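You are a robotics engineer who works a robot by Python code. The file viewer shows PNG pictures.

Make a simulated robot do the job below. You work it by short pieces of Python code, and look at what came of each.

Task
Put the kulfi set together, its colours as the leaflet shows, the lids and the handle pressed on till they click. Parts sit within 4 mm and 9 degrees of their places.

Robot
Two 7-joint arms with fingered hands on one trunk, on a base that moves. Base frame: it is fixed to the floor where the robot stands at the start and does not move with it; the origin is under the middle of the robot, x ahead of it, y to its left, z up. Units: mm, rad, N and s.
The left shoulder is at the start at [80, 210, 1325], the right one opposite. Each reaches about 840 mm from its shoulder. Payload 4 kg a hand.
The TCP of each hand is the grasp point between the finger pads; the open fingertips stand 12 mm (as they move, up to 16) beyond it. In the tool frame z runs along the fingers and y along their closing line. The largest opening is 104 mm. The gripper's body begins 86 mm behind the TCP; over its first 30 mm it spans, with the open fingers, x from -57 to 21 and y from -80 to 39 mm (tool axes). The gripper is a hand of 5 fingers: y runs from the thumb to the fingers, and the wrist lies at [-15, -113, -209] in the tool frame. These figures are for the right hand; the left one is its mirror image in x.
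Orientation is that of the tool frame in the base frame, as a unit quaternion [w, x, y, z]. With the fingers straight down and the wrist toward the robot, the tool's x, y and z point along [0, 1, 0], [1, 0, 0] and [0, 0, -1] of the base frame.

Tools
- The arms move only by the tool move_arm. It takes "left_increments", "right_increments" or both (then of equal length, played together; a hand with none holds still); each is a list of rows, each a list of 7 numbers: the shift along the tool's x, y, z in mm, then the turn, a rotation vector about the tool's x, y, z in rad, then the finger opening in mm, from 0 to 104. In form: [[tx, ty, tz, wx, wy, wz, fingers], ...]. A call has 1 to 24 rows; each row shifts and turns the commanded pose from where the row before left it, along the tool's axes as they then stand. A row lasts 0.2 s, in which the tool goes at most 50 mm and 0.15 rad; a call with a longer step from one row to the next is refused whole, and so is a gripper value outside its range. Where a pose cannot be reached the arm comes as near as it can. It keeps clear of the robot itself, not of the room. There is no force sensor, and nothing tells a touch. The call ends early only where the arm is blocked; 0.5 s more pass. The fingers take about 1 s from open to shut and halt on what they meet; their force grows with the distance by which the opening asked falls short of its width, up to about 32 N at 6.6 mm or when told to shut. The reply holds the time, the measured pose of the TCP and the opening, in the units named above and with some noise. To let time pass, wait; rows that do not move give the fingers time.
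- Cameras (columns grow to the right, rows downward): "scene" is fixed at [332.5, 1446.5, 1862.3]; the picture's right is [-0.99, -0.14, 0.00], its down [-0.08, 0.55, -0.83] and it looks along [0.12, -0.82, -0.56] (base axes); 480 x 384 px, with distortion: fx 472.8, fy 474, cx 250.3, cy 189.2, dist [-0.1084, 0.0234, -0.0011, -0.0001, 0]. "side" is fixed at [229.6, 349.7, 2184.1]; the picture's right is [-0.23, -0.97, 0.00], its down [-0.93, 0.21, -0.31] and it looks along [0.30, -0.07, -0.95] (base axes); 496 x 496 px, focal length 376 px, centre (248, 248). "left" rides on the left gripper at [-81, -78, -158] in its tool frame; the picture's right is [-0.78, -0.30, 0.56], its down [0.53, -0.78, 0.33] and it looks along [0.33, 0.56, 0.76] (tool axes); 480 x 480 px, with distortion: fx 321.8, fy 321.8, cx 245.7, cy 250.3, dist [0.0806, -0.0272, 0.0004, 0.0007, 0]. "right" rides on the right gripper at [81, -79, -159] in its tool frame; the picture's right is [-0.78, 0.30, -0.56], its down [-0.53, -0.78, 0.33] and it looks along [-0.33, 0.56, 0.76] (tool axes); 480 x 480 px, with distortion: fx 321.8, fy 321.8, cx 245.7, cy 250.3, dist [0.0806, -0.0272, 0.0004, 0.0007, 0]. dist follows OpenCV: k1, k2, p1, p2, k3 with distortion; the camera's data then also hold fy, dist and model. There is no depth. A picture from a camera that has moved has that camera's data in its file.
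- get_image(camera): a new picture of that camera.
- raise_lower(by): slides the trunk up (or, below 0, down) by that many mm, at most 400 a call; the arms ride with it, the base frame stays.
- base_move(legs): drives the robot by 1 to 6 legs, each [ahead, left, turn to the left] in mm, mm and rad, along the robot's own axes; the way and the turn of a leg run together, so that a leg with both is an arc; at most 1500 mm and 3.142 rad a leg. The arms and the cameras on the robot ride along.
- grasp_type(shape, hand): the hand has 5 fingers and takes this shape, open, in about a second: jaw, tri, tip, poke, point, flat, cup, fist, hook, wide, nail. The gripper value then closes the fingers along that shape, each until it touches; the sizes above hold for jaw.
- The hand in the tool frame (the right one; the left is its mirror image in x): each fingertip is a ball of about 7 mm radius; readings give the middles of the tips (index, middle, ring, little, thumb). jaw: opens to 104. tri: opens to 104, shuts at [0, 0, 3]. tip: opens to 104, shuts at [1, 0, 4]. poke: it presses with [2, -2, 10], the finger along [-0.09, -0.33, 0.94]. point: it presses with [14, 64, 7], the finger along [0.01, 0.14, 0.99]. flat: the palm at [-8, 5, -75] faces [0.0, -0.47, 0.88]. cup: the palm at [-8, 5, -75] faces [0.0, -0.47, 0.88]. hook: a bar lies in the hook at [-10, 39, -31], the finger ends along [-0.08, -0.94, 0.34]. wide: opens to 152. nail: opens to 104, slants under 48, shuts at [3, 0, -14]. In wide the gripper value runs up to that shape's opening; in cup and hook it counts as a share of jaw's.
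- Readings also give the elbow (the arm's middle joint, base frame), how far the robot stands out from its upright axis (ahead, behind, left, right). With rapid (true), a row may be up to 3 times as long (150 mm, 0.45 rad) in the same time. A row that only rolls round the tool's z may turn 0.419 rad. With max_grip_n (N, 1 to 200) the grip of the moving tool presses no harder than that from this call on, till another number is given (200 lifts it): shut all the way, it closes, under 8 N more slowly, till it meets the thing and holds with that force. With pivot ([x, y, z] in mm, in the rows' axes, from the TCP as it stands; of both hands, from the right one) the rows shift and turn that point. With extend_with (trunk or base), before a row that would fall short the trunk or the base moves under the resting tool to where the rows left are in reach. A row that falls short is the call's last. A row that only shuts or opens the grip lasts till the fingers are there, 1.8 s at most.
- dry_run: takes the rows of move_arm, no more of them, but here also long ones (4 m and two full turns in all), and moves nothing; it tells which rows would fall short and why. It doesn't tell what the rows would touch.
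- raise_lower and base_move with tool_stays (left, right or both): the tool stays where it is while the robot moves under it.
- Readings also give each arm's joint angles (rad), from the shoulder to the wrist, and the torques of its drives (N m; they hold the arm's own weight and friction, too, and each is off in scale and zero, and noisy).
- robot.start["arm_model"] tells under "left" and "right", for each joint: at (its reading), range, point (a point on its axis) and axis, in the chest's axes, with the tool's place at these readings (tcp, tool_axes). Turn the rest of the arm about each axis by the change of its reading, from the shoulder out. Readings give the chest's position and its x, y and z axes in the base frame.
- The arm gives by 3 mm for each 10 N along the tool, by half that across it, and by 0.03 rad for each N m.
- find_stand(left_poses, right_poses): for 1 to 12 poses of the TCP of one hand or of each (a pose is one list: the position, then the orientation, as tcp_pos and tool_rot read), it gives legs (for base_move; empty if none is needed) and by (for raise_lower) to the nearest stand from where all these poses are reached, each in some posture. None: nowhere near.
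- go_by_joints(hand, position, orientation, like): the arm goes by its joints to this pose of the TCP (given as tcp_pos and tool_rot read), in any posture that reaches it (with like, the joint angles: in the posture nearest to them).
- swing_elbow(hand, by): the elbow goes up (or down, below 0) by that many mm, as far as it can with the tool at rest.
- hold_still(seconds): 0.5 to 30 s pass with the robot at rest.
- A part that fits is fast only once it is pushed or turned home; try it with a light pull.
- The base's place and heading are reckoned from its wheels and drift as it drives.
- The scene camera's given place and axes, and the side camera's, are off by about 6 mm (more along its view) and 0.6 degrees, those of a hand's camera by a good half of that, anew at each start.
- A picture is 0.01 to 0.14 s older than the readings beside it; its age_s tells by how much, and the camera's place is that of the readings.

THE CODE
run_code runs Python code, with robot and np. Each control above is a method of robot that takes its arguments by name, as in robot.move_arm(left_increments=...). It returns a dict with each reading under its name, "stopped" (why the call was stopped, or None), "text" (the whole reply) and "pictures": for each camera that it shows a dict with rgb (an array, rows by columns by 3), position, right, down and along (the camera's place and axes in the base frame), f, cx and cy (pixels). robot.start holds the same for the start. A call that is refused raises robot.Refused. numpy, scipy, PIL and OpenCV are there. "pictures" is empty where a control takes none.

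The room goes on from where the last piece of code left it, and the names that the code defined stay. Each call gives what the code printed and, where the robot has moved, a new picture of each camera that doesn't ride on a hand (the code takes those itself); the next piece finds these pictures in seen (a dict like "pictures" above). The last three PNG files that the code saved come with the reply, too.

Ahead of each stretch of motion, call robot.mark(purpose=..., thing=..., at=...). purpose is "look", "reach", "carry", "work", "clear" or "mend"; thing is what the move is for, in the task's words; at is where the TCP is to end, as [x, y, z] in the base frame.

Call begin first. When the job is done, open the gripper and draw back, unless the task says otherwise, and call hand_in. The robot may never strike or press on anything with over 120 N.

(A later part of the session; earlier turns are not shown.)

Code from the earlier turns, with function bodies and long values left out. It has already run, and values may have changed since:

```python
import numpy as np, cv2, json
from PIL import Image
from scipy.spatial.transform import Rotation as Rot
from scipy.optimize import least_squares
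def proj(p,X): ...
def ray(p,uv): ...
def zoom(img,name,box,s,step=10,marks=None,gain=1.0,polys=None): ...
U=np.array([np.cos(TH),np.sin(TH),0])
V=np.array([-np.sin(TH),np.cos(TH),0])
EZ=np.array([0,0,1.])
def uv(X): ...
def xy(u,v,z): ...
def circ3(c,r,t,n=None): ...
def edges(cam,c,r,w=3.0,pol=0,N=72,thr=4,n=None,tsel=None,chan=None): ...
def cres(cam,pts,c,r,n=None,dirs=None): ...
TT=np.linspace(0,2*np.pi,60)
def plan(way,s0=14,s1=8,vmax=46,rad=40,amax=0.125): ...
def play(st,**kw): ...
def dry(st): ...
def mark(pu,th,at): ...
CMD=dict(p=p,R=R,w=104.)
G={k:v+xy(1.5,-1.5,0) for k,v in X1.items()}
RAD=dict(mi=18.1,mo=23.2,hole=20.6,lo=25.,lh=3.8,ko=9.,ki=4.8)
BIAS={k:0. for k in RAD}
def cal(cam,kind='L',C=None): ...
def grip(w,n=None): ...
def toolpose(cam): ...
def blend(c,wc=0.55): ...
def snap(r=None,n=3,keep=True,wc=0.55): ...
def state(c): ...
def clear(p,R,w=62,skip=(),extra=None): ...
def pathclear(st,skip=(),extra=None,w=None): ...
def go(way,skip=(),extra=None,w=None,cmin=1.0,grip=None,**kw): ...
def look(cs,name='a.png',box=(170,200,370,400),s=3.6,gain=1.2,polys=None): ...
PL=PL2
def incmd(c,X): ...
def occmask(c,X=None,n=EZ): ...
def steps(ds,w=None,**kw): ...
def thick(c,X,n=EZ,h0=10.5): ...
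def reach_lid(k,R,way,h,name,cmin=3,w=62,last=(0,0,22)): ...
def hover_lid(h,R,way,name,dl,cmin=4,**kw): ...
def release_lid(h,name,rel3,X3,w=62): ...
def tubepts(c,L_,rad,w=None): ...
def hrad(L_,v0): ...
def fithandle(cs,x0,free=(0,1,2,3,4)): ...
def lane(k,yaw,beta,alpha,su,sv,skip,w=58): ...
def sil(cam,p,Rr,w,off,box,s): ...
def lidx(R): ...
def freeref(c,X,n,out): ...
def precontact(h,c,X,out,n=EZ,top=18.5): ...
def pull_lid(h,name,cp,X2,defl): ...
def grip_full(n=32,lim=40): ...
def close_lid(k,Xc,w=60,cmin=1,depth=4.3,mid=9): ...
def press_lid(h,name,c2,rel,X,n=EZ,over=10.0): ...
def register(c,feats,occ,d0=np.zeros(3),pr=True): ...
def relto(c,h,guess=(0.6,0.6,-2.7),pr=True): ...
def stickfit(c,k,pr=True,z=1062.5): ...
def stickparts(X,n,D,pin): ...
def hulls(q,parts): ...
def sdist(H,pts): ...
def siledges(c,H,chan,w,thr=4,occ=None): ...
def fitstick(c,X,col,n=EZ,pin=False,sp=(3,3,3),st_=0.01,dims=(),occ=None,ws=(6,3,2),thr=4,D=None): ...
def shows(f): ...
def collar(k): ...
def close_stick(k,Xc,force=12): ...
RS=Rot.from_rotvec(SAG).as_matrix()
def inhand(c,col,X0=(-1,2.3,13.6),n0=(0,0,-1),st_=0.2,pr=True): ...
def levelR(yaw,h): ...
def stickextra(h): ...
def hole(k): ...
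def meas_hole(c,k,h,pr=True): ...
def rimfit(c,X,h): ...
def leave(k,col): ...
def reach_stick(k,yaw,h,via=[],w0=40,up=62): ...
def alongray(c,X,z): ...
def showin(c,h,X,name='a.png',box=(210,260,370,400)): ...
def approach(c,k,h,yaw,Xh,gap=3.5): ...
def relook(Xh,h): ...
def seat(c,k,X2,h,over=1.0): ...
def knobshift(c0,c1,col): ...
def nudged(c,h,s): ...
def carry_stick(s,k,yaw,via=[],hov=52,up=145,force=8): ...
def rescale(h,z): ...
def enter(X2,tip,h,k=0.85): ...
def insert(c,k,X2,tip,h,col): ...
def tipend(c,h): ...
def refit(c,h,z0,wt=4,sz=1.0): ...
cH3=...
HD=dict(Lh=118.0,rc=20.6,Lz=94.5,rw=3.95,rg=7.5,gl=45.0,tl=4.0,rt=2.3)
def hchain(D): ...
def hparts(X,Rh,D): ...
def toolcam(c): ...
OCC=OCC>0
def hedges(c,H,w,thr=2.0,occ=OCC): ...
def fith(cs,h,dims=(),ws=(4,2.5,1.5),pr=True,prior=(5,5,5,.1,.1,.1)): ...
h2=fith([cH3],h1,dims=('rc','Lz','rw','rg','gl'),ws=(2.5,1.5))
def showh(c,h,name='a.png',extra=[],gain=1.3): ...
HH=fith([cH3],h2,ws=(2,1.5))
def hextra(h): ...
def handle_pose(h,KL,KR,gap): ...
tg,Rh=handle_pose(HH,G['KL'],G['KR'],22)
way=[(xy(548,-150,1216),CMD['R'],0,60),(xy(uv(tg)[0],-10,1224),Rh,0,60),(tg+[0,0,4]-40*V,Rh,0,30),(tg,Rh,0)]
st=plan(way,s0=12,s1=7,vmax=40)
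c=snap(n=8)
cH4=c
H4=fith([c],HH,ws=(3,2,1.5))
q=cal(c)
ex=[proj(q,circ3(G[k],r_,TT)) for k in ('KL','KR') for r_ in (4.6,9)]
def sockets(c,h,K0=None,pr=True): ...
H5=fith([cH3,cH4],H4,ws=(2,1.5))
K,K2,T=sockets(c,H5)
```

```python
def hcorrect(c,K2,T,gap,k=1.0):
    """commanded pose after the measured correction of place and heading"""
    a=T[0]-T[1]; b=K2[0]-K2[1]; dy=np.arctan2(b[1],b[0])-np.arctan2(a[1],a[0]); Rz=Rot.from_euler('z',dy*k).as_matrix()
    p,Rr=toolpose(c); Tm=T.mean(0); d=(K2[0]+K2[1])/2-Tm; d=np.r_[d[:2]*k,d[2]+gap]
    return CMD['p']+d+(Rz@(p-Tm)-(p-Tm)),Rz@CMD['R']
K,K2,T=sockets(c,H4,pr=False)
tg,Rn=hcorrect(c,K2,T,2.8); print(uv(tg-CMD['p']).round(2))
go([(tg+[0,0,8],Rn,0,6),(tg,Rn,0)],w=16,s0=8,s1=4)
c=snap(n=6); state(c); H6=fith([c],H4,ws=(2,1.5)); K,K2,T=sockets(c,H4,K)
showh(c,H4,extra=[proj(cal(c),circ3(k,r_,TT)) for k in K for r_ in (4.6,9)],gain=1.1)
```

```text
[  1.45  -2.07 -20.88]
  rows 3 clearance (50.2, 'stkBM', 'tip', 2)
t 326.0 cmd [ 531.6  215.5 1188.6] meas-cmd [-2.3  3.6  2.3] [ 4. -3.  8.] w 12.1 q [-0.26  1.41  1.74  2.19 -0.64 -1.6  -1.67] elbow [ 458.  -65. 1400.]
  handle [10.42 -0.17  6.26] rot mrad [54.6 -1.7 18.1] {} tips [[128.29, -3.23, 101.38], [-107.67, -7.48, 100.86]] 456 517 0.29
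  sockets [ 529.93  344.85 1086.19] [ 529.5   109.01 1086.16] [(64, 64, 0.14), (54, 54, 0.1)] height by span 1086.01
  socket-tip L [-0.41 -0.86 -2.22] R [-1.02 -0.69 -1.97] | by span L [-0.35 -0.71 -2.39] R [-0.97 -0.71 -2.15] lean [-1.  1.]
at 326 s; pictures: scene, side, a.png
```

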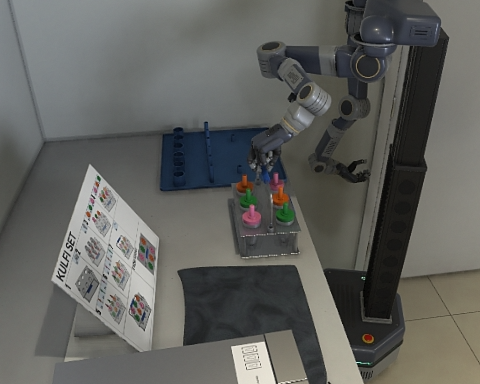

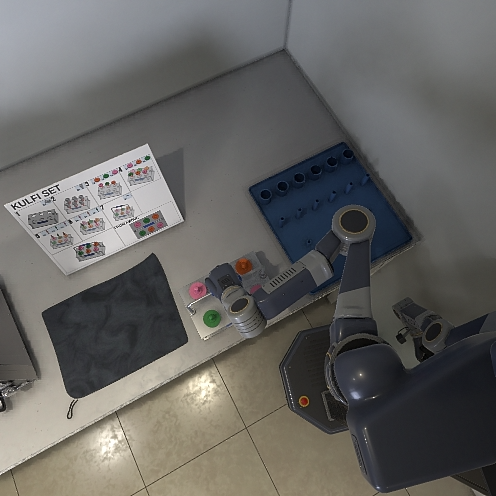

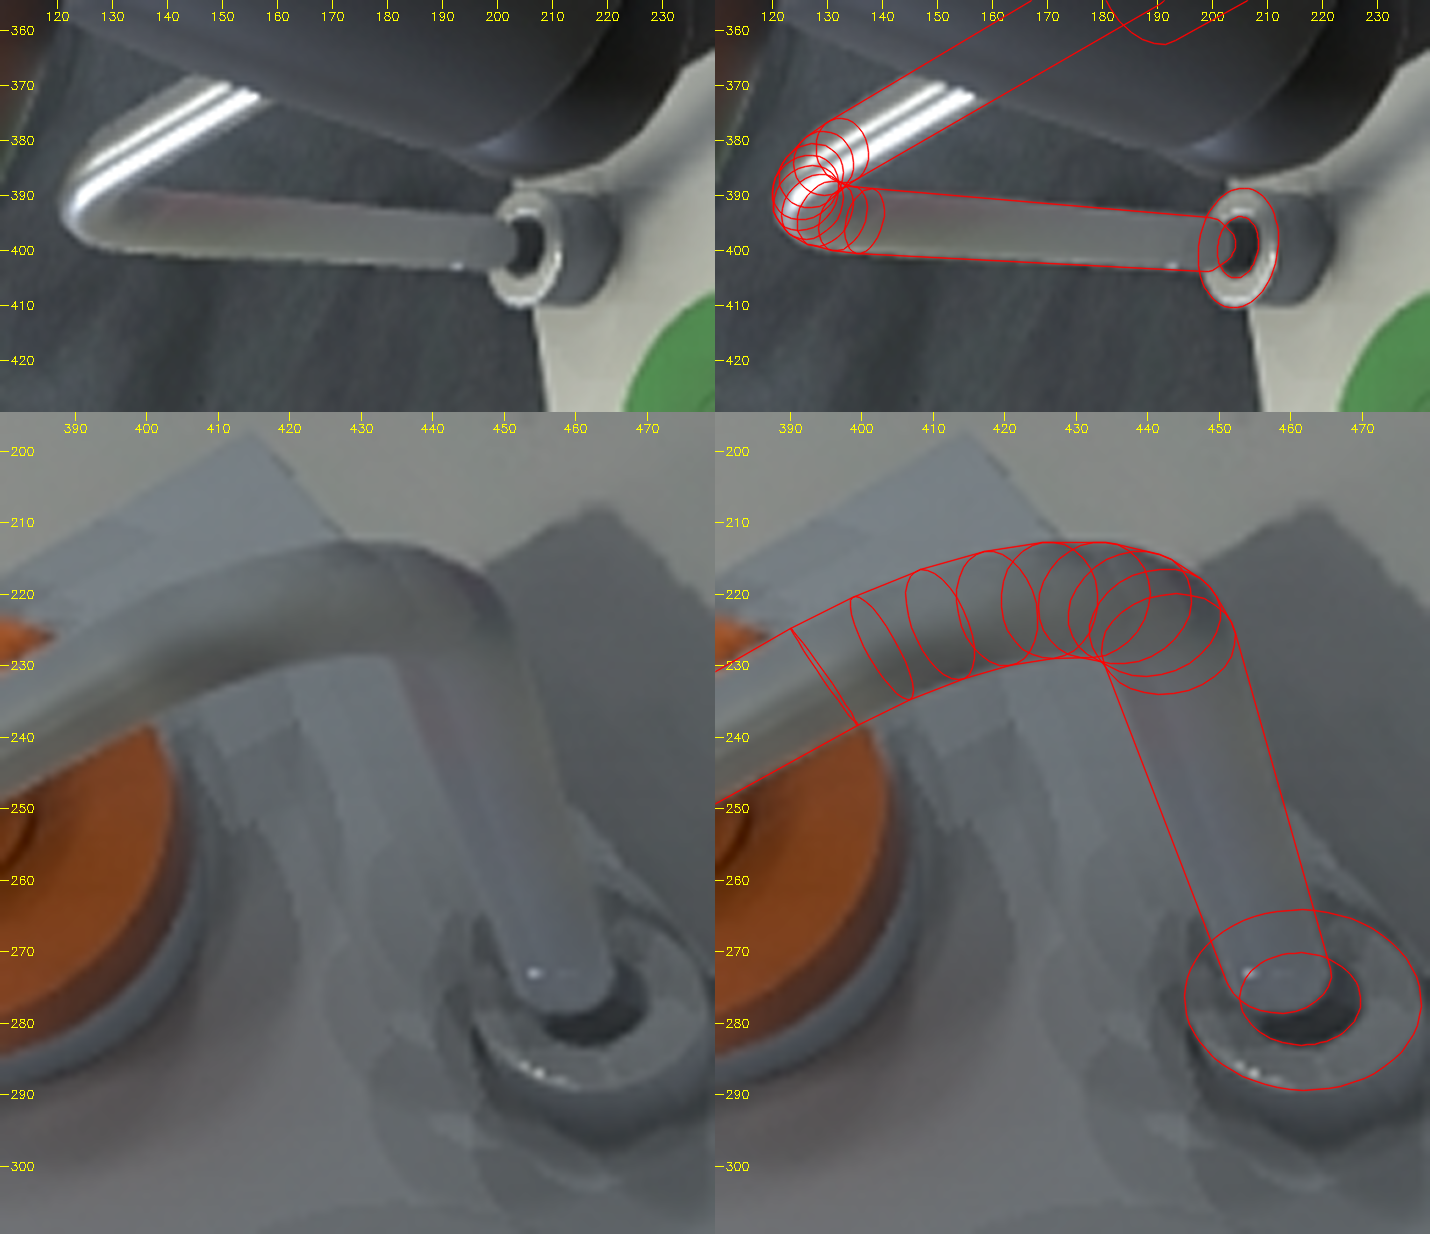

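```python
tg,Rn=hcorrect(c,K2,T,1.0,k=0.9); print(uv(tg-CMD['p']).round(2))
play([(tg,Rn,0),(tg-[0,0,3],Rn,0),(tg-[0,0,7],Rn,0)])
def hlook(h,K,n=6,name='a.png'):
    c=snap(n=n); state(c); h2=fith([c],h,ws=(3,2,1.5)); K,K2,T=sockets(c,h2,K)
    showh(c,h2,name,extra=[proj(cal(c),circ3(k,r_,TT)) for k in K for r_ in (4.6,9)],gain=1.1)
    print('  torques',np.round(c['r']['left_joint torques'],1) if 'left_joint torques' in c['r'] else [k for k in c['r'] if 'orq' in k])
    return c,h2,K,K2,T
c,H7,K,K2,T=hlook(H4,K)
```

```text
[-0.62 -0.64 -1.27]
t 327.1 cmd [ 531.   214.9 1180.3] meas-cmd [-1.4  2.2  0.9] [ 4. -2.  1.] w 12.1 q [-0.26  1.4   1.78  2.19 -0.61 -1.58 -1.7 ] elbow [ 457.  -65. 1399.]
  handle [10.3  -0.11  6.43] rot mrad [53.4  0.6 16.8] {} tips [[128.38, -3.19, 101.27], [-107.58, -7.16, 101.31]] 437 514 0.29
  sockets [ 530.07  344.14 1086.19] [ 530.31  108.87 1086.16] [(31, 31, 0.12), (31, 31, 0.16)] height by span 1085.43
  socket-tip L [-0.82 -0.39  6.43] R [0.22 0.33 7.31] | by span L [-0.55  0.25  5.67] R [0.49 0.25 6.55] lean [-0.  4.]
  torques [ 0.2  9.1 -4.   1.   1.  -0.   0.2]
at 327 s; pictures: scene, side, a.png
```

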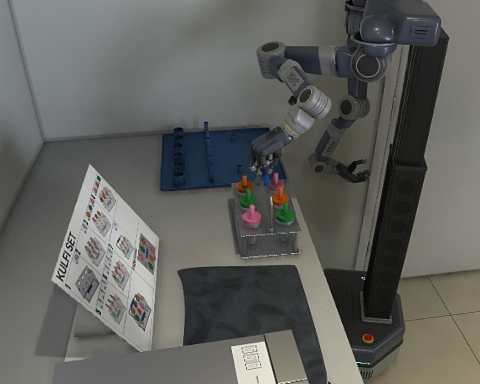

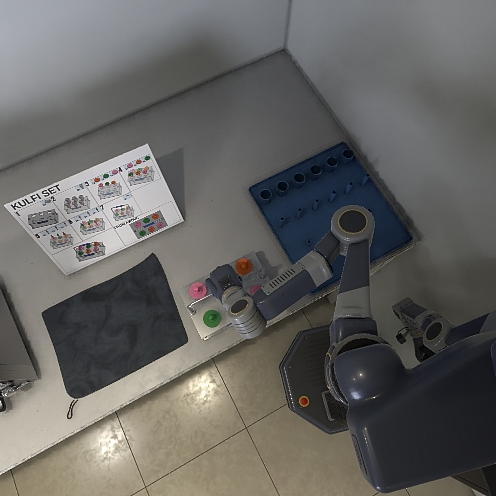

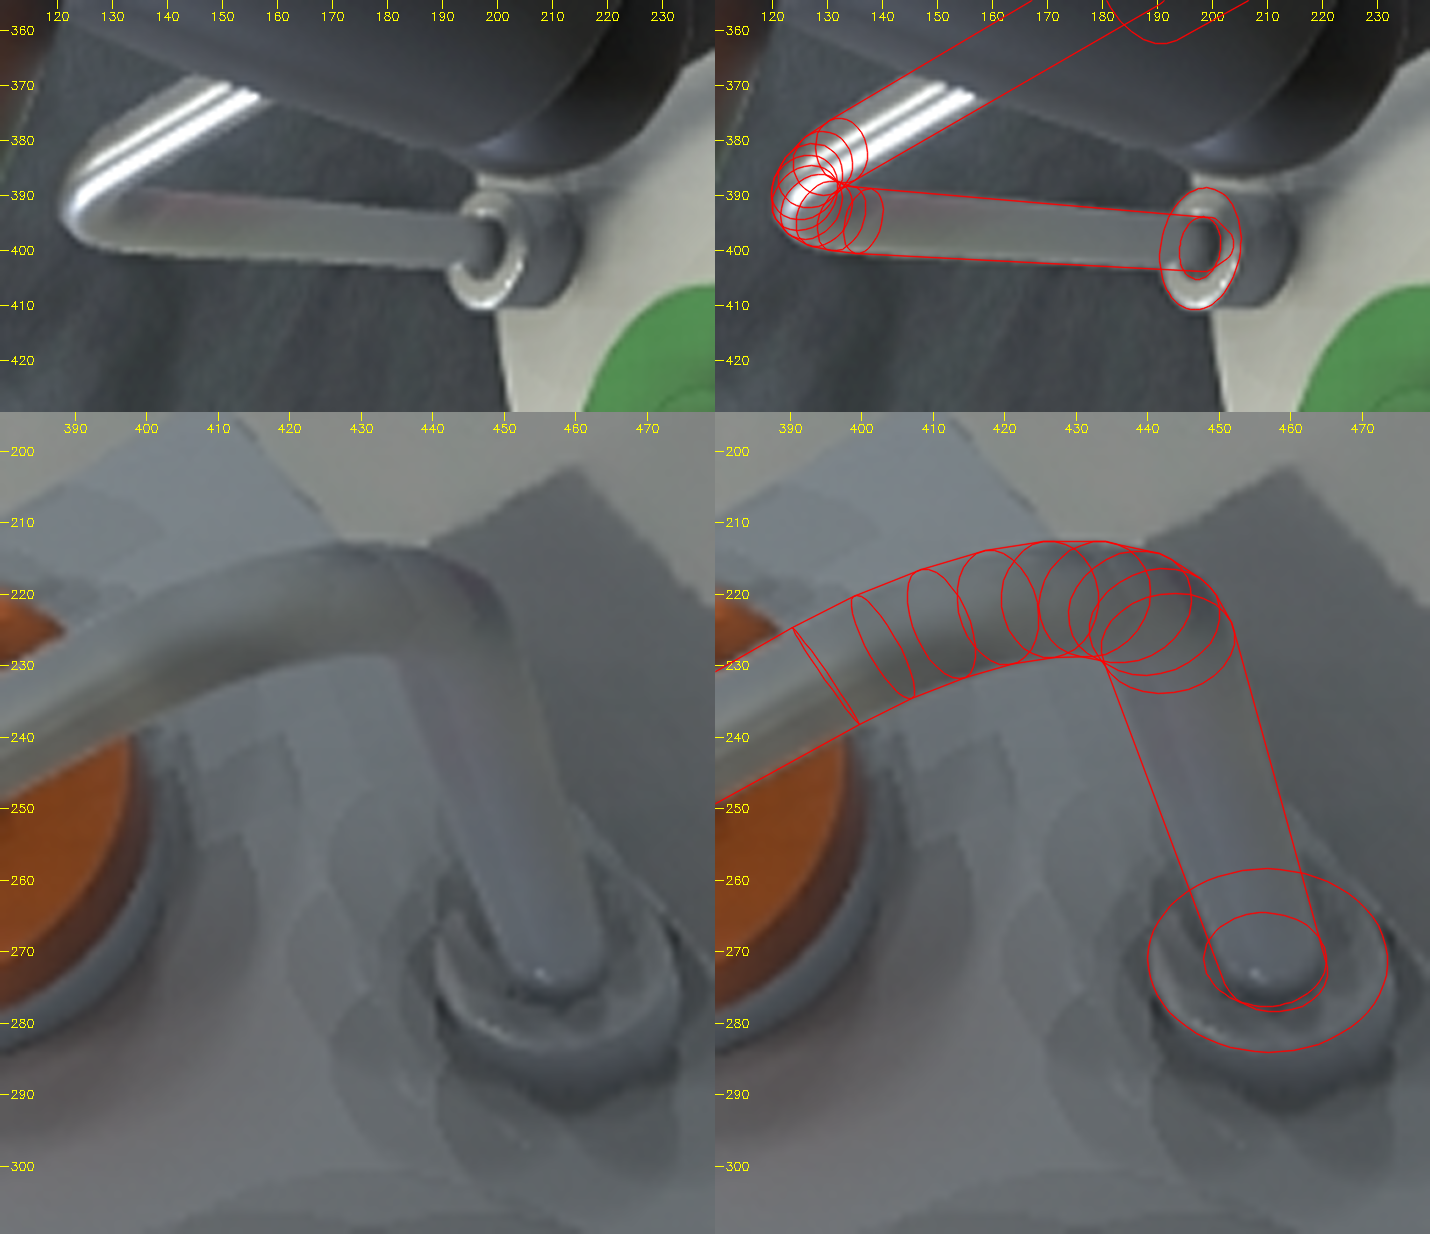

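```python
mark('work','handle',CMD['p']-[0,0,12])
steps([[0,0,-4],[0,0,-4],[0,0,-3.5]],max_grip_n=32)
c,H8,K,K2,T=hlook(H7,K)
```

```text
t 328.1 cmd [ 531.   214.9 1168.8] meas-cmd [0.9 3.3 6.2] [  8. -10.  11.] w 7.5 q [-0.26  1.39  1.8   2.18 -0.58 -1.56 -1.69] elbow [ 454.  -65. 1396.]
  handle [10.42 -0.43  7.71] rot mrad [ 63.  -11.9   2.7] {} tips [[127.3, -6.13, 103.92], [-108.68, -6.69, 101.11]] 233 325 0.32
  sockets [ 527.94  340.34 1086.19] [ 527.56  107.93 1086.16] [(18, 28, 0.24), (35, 40, 0.14)] height by span 1082.55
  socket-tip L [-1.05 -3.66 18.27] R [-4.9  -0.1  16.31] | by span L [ 0.23 -0.5  14.64] R [-3.62 -0.53 12.67] lean [-6. -8.]
  torques [-1.5  6.4  1.   0.3 -1.8 -1.4 -0. ]
at 328 s; pictures: scene, side, a.png
```

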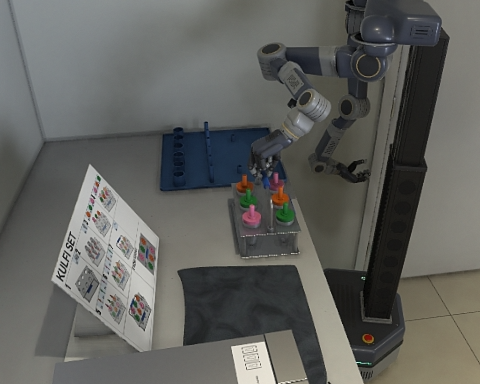

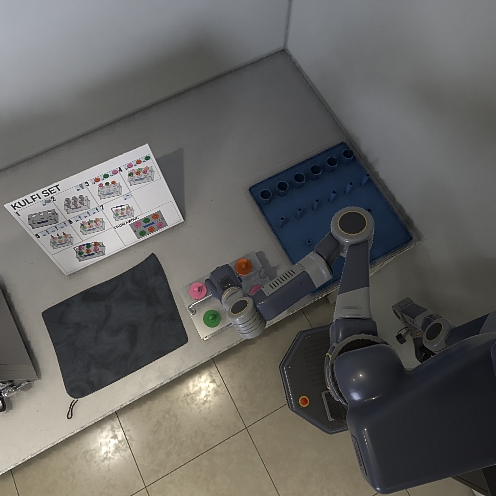

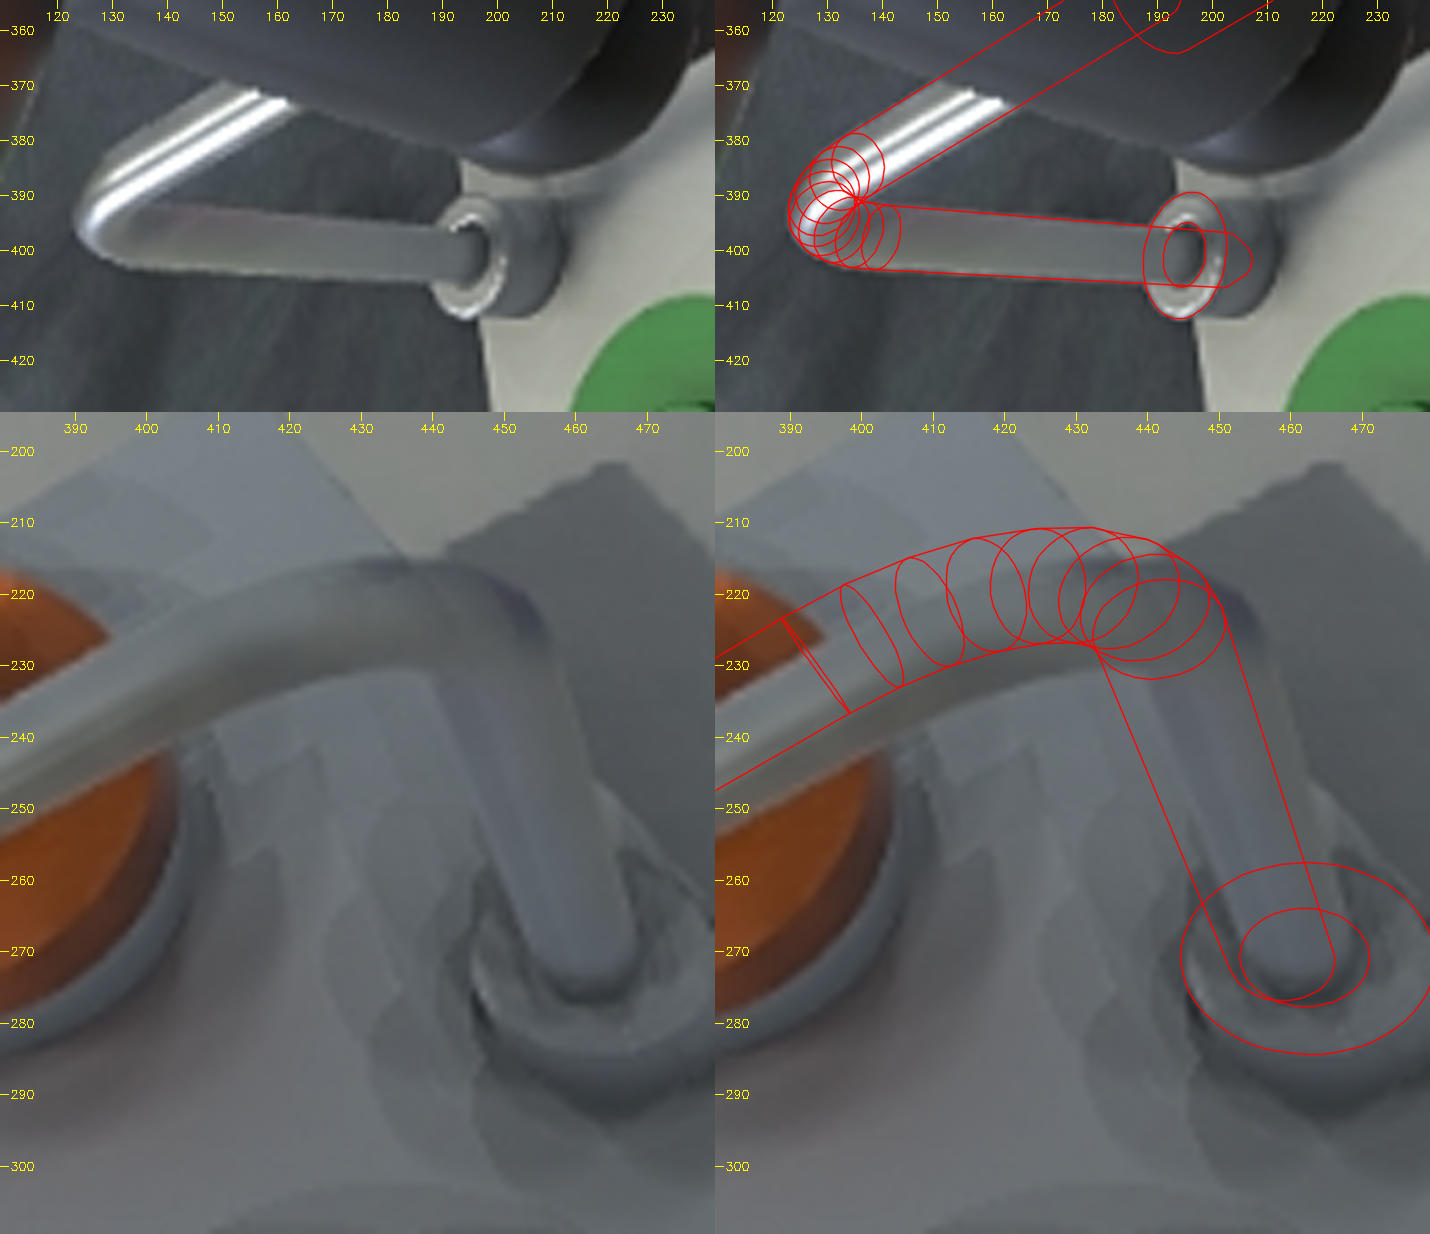

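```python
cH8=c; blend(c,0.0)
g=dict(H8); g['X']=H8['X']+[0,-2,0]; g['R']=Rot.from_rotvec([0.06,0,0.017]).as_matrix()
H8=fith([c],g,ws=(5,3,2,1.5)); K,K2,T=sockets(c,H8)
showh(c,H8,extra=[proj(cal(c),circ3(k,r_,TT)) for k in K for r_ in (4.6,9)],gain=1.1)
look([PL[-2],c],'b.png',box=(170,220,330,380),s=4.5,gain=1.4)
```

```text
handle [ 9.31 -2.32  7.25] rot mrad [62.2 -5.8 16.1] {} tips [[126.78, -6.35, 102.82], [-109.18, -10.1, 101.32]] 453 531 0.28
  sockets [ 529.51  345.96 1086.19] [ 530.09  109.49 1086.16] [(29, 29, 0.27), (25, 26, 0.11)] height by span 1086.67
  socket-tip L [ 0.32  0.5  13.58] R [-0.76  0.02 13.53] | by span L [ 0.15  0.08 14.06] R [-0.93  0.07 14.  ] lean [ 1. -0.]
at 328 s; pictures: a.png, b.png
```

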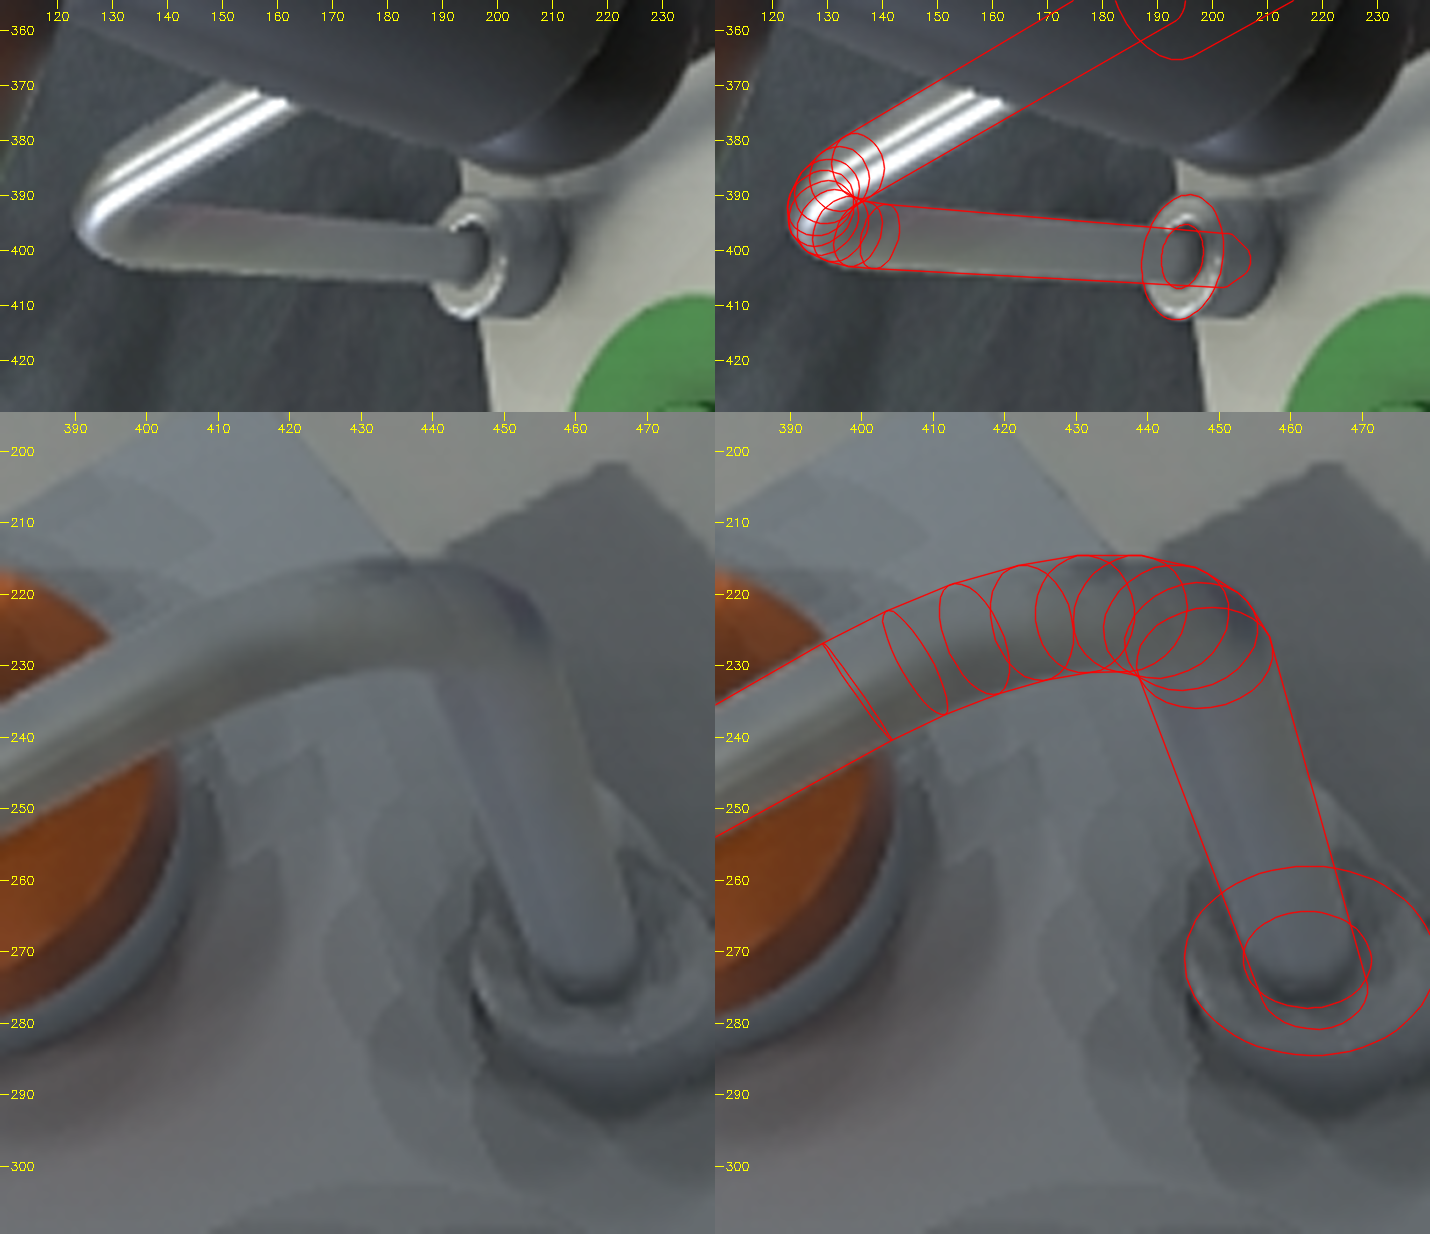

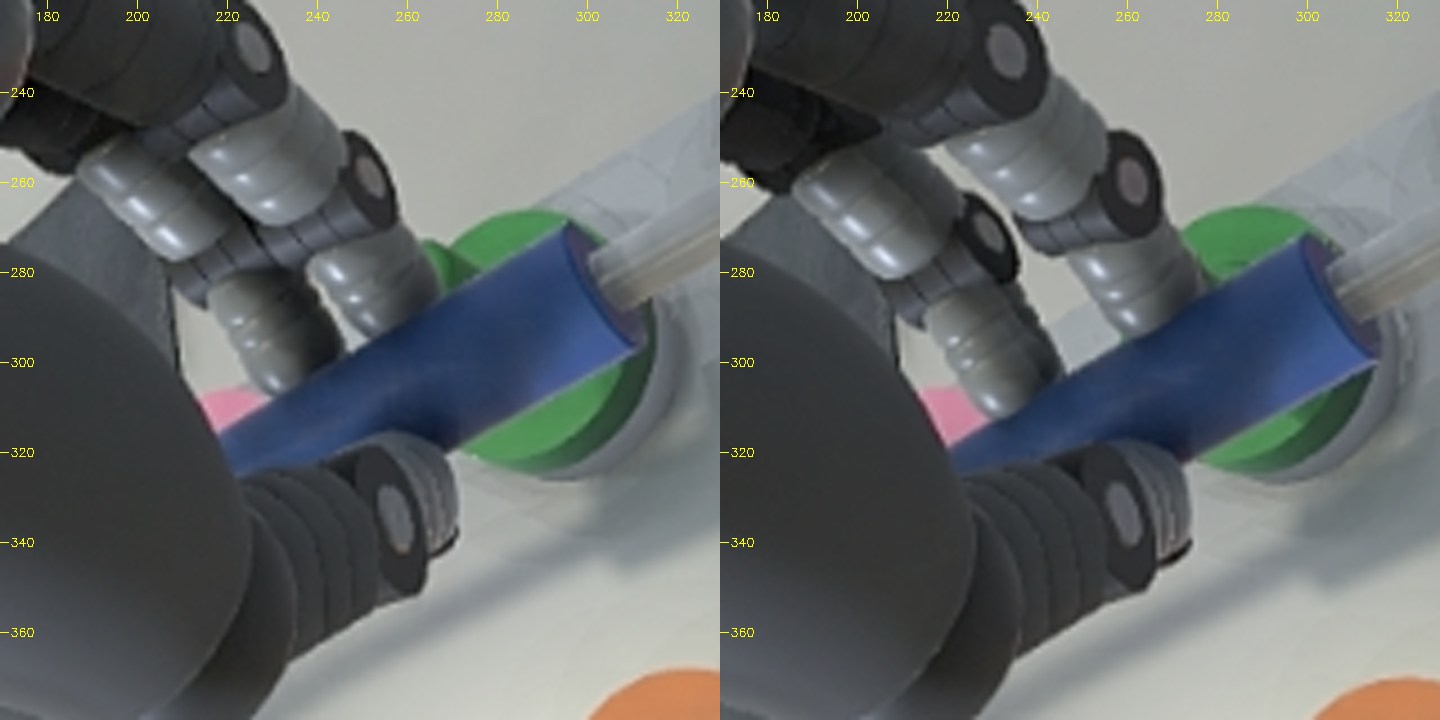

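```python
steps([[0,0,-2.5]+0.8*U,[0,0,-2.2]+0.7*U])
def hlook(h,K,n=6,name='a.png',wc=0.0):
    c=snap(n=n,wc=wc); state(c); h2=fith([c],h,ws=(5,3,2,1.5)); K,K2,T=sockets(c,h2,K)
    showh(c,h2,name,extra=[proj(cal(c),circ3(k,r_,TT)) for k in K for r_ in (4.6,9)],gain=1.1)
    print('  torques',np.round(c['r']['left_joint torques'],1))
    return c,h2,K,K2,T
c,H9,K,K2,T=hlook(H8,K)
look([cH8,c],'b.png',box=(170,220,330,380),s=4.5,gain=1.4)
```

```text
t 328.9 cmd [ 532.5  214.9 1164.1] meas-cmd [-1.7  1.3 11.1] [  6. -11.   6.] w 9.3 q [-0.26  1.38  1.81  2.17 -0.57 -1.56 -1.69] elbow [ 458.  -67. 1395.]
  handle [12.09 -1.79  6.62] rot mrad [64.4 -6.1 11.1] {} tips [[129.53, -6.63, 102.18], [-106.45, -9.19, 100.65]] 436 521 0.28
  sockets [ 528.98  347.14 1086.19] [ 529.68  110.08 1086.16] [(27, 30, 0.09), (36, 37, 0.08)] height by span 1087.26
  socket-tip L [ 0.69  1.07 12.94] R [-0.35  0.   12.41] | by span L [ 0.3   0.12 14.01] R [-0.74  0.12 13.48] lean [-0. -2.]
  torques [ 0.7  4.9  1.3 -1.4 -1.4  0.6 -0.1]
at 329 s; pictures: scene, side, a.png, b.png
```

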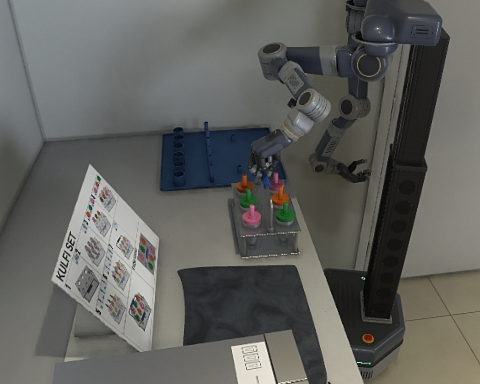

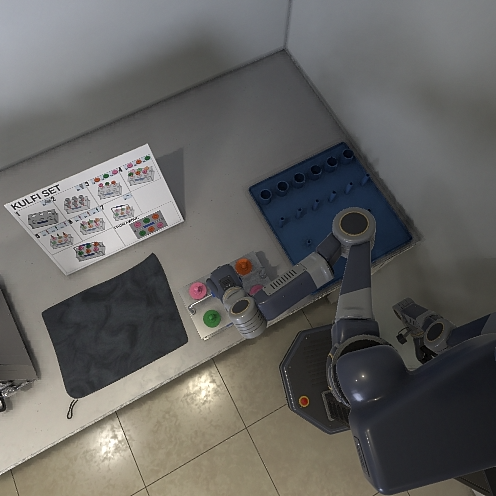

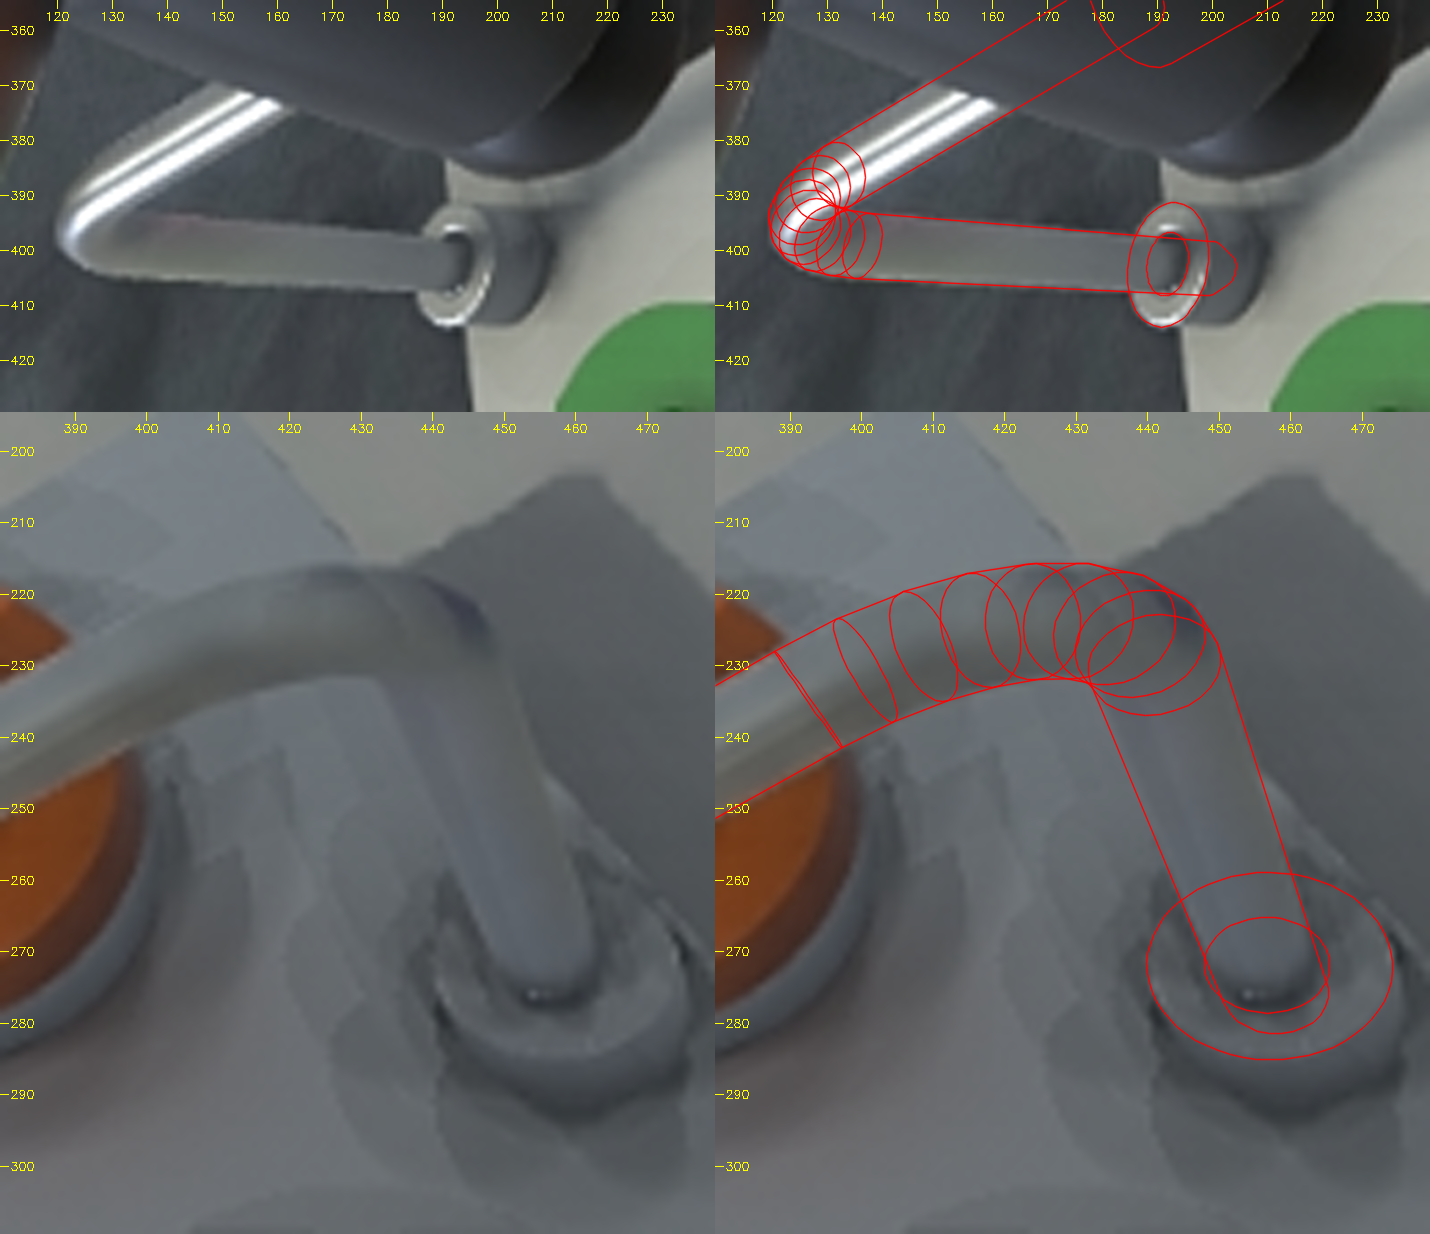

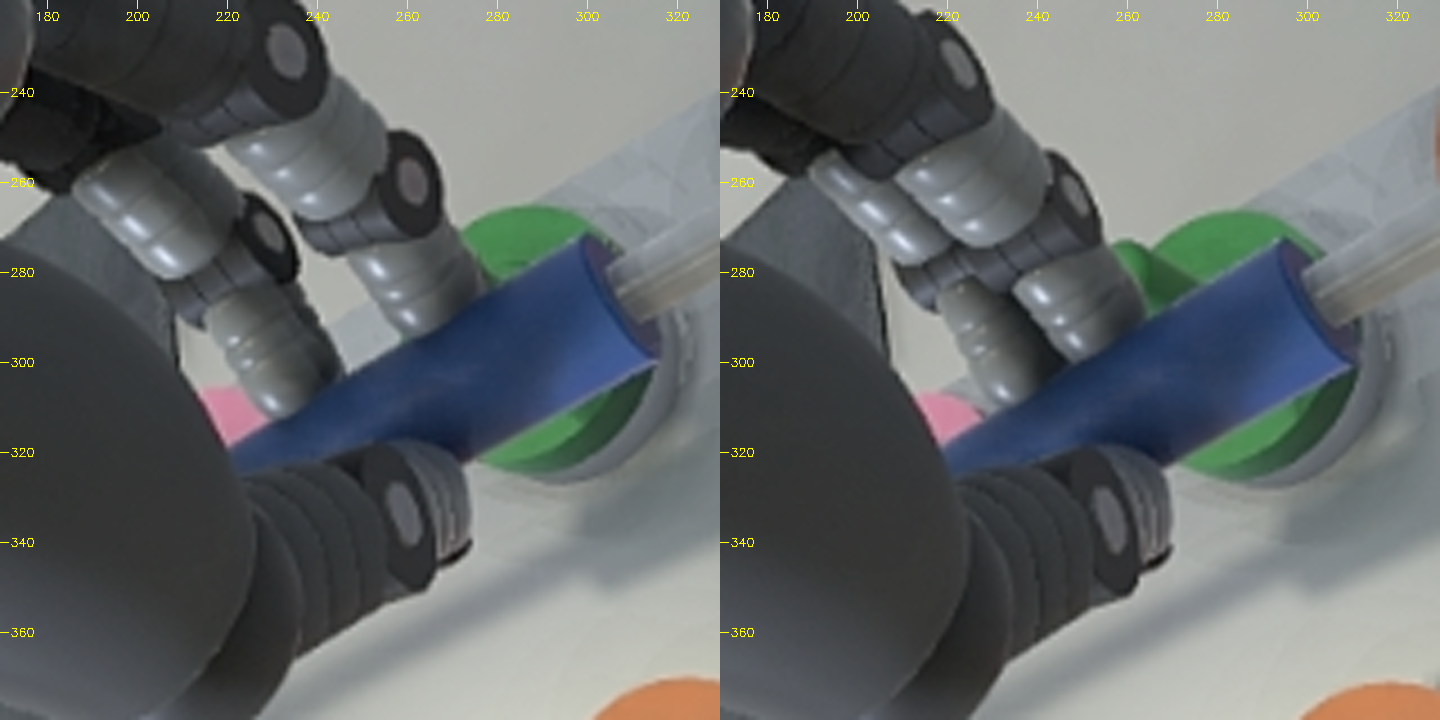

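```python
cH9=c
mark('work','handle',CMD['p']+[0,0,13.5])
steps([[0,0,5.5]-0.5*U,[0,0,5],[0,0,3]],max_grip_n=25)
c,H10,K,K2,T=hlook(H9,K,n=8)
look([cH9,c],'b.png',box=(170,220,330,380),s=4.5,gain=1.4)
```

```text
t 330.0 cmd [ 532.   214.9 1177.6] meas-cmd [-0.6  1.4  2.2] [ 2. -3.  4.] w 7.4 q [-0.26  1.39  1.78  2.18 -0.6  -1.58 -1.68] elbow [ 458.  -66. 1396.]
  handle [11.91 -1.43 10.58] rot mrad [53.5 -2.   8.9] {} tips [[129.74, -5.46, 105.72], [-106.25, -7.55, 105.18]] 405 503 0.27
  sockets [ 530.55  348.02 1086.19] [ 531.23  110.15 1086.16] [(29, 29, 0.13), (34, 36, 0.09)] height by span 1088.1
  socket-tip L [ 0.94  1.81 11.94] R [-0.27 -0.07 12.01] | by span L [ 0.27  0.14 13.85] R [-0.94  0.13 13.92] lean [2. 0.]
  torques [ 0.5  8.4 -3.   1.   0.4  0.1  0.2]
at 330 s; pictures: scene, side, a.png, b.png
```

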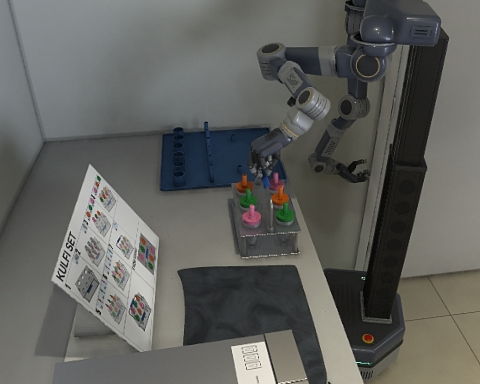

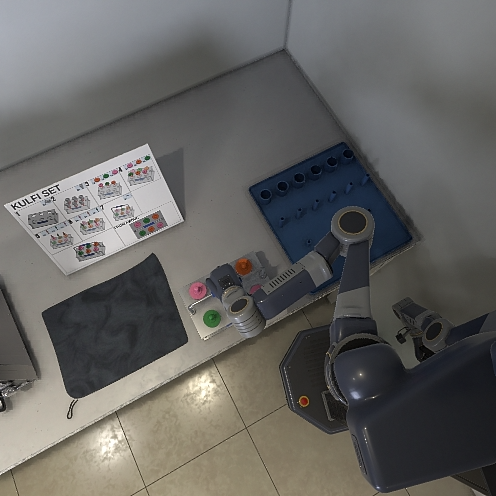

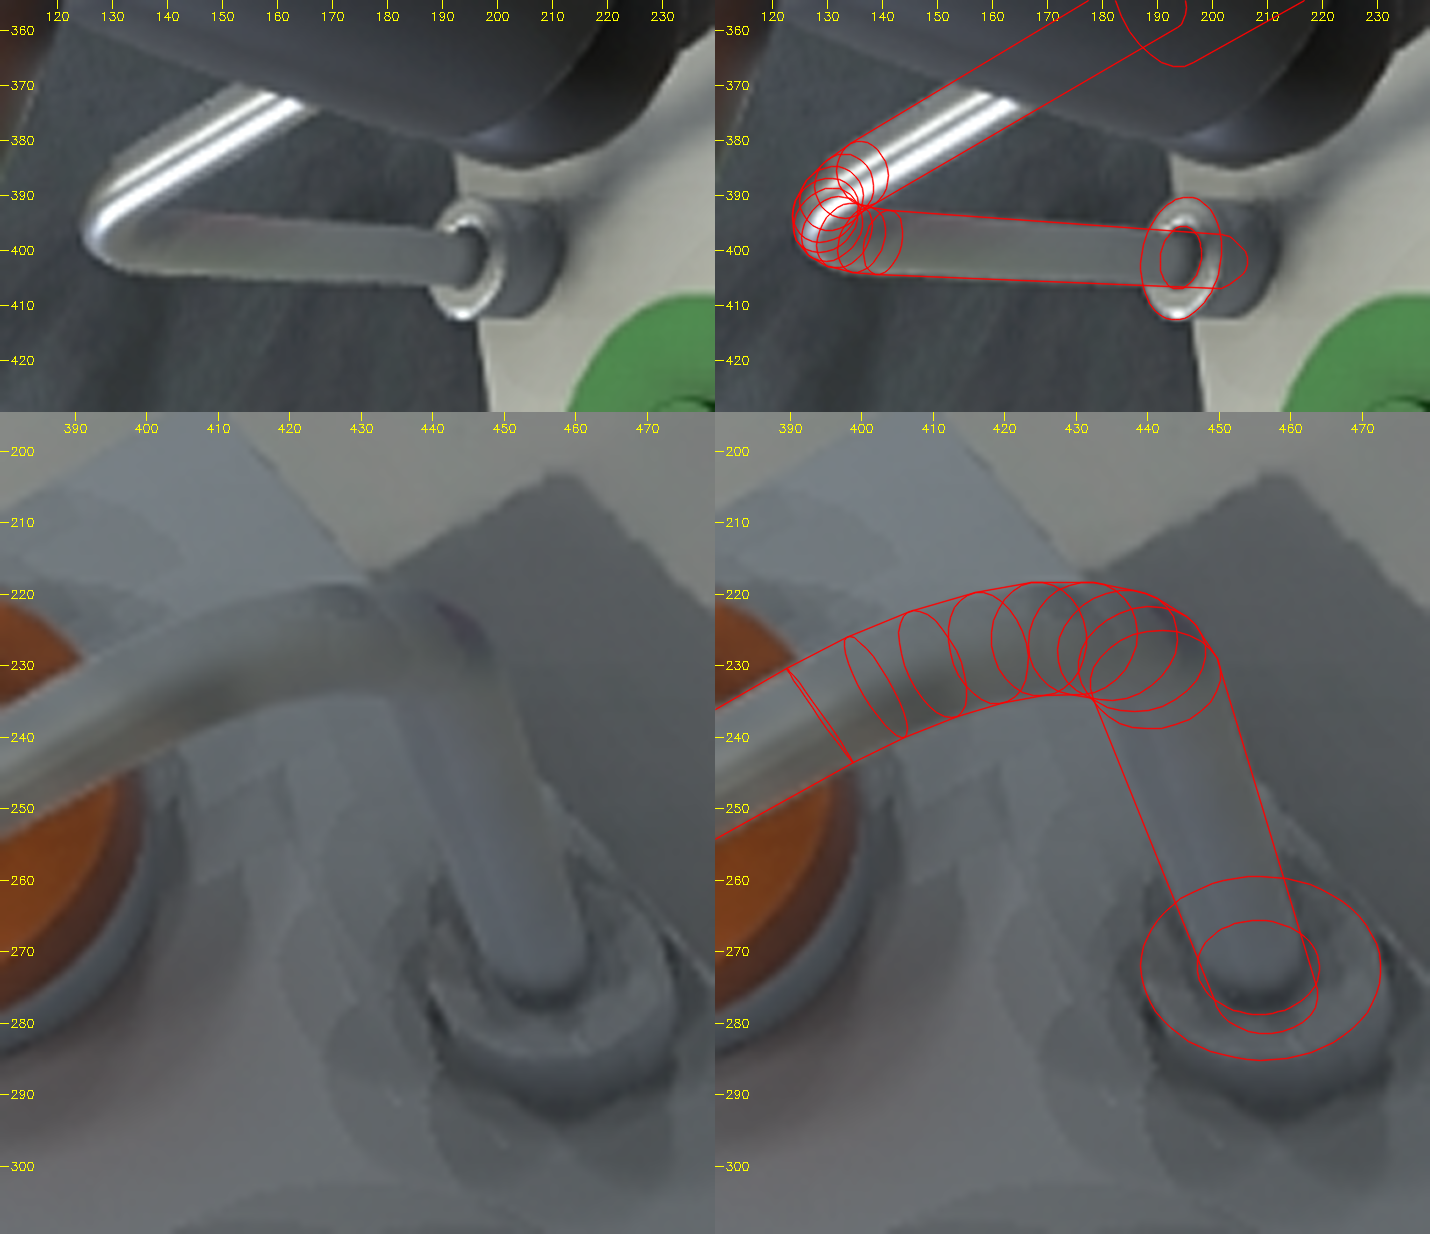

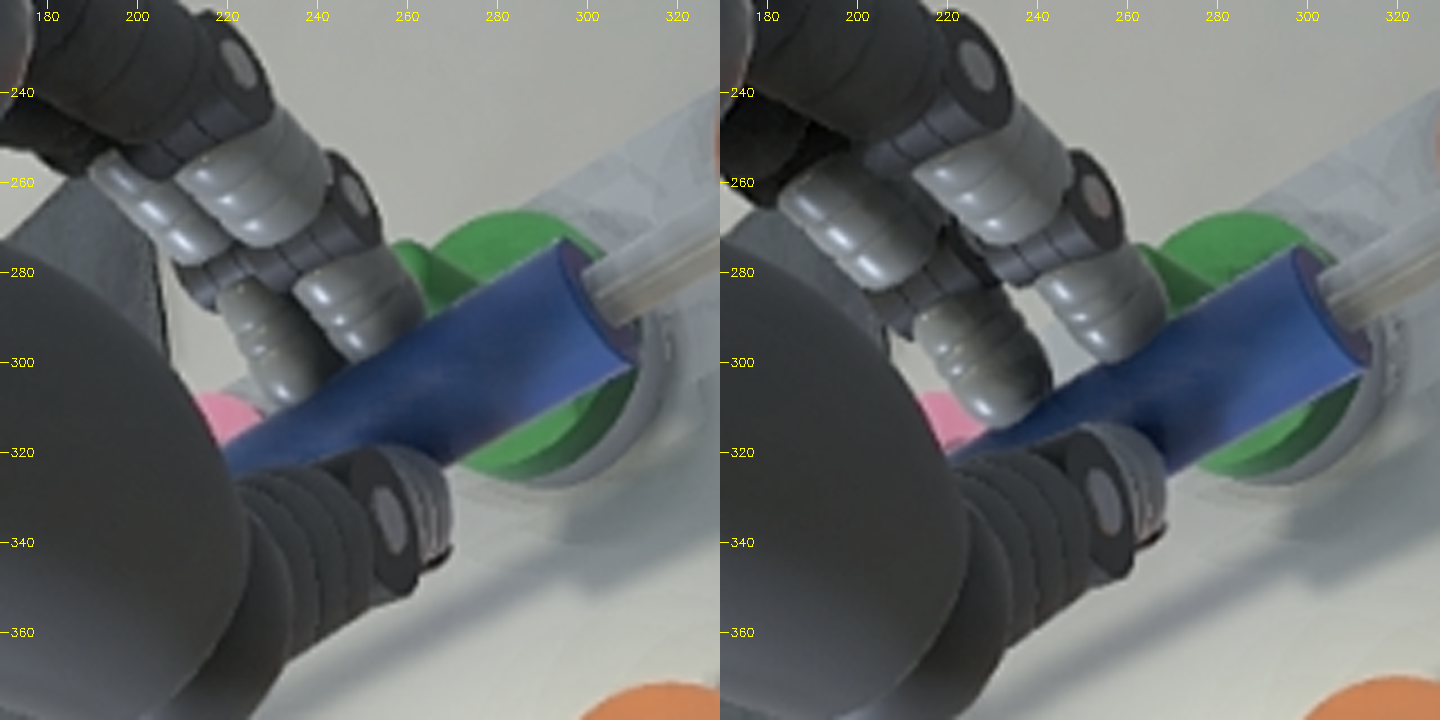

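```python
cH10=c
mark('work','handle',CMD['p']+[0,0,-5.5])
grip(26); steps([[0,0,-4.5]-0.5*U,[0,0,-4.5]-0.5*U])
g=dict(H10); g['X']=H10['X']+[0,1,-9]
c,H11,K,K2,T=hlook(g,K,n=6); cH11=c
look([cH10,c],'b.png',box=(170,220,330,380),s=4.5,gain=1.4)
```

```text
t 332.2 cmd [ 531.   214.9 1168.6] meas-cmd [-2.5  0.7 -0.2] [-1. -1.  4.] w 26.0 q [-0.27  1.38  1.82  2.18 -0.57 -1.56 -1.71] elbow [ 456.  -67. 1397.]
  handle [12.76  0.85  0.98] rot mrad [52.3 -2.   9. ] {} tips [[130.6, -3.06, 96.11], [-105.39, -5.17, 95.59]] 412 483 0.27
  sockets [ 528.62  346.1  1086.19] [ 529.42  110.26 1086.16] [(19, 20, 0.08), (36, 36, 0.09)] height by span 1086.02
  socket-tip L [ 0.4  -0.04 14.  ] R [-0.72  0.12 13.43] | by span L [ 0.46  0.11 13.84] R [-0.66  0.1  13.26] lean [-0. -2.]
  torques [ 0.2  8.5 -4.   1.3  0.8 -0.1  0.1]
at 332 s; pictures: scene, side, a.png, b.png
```

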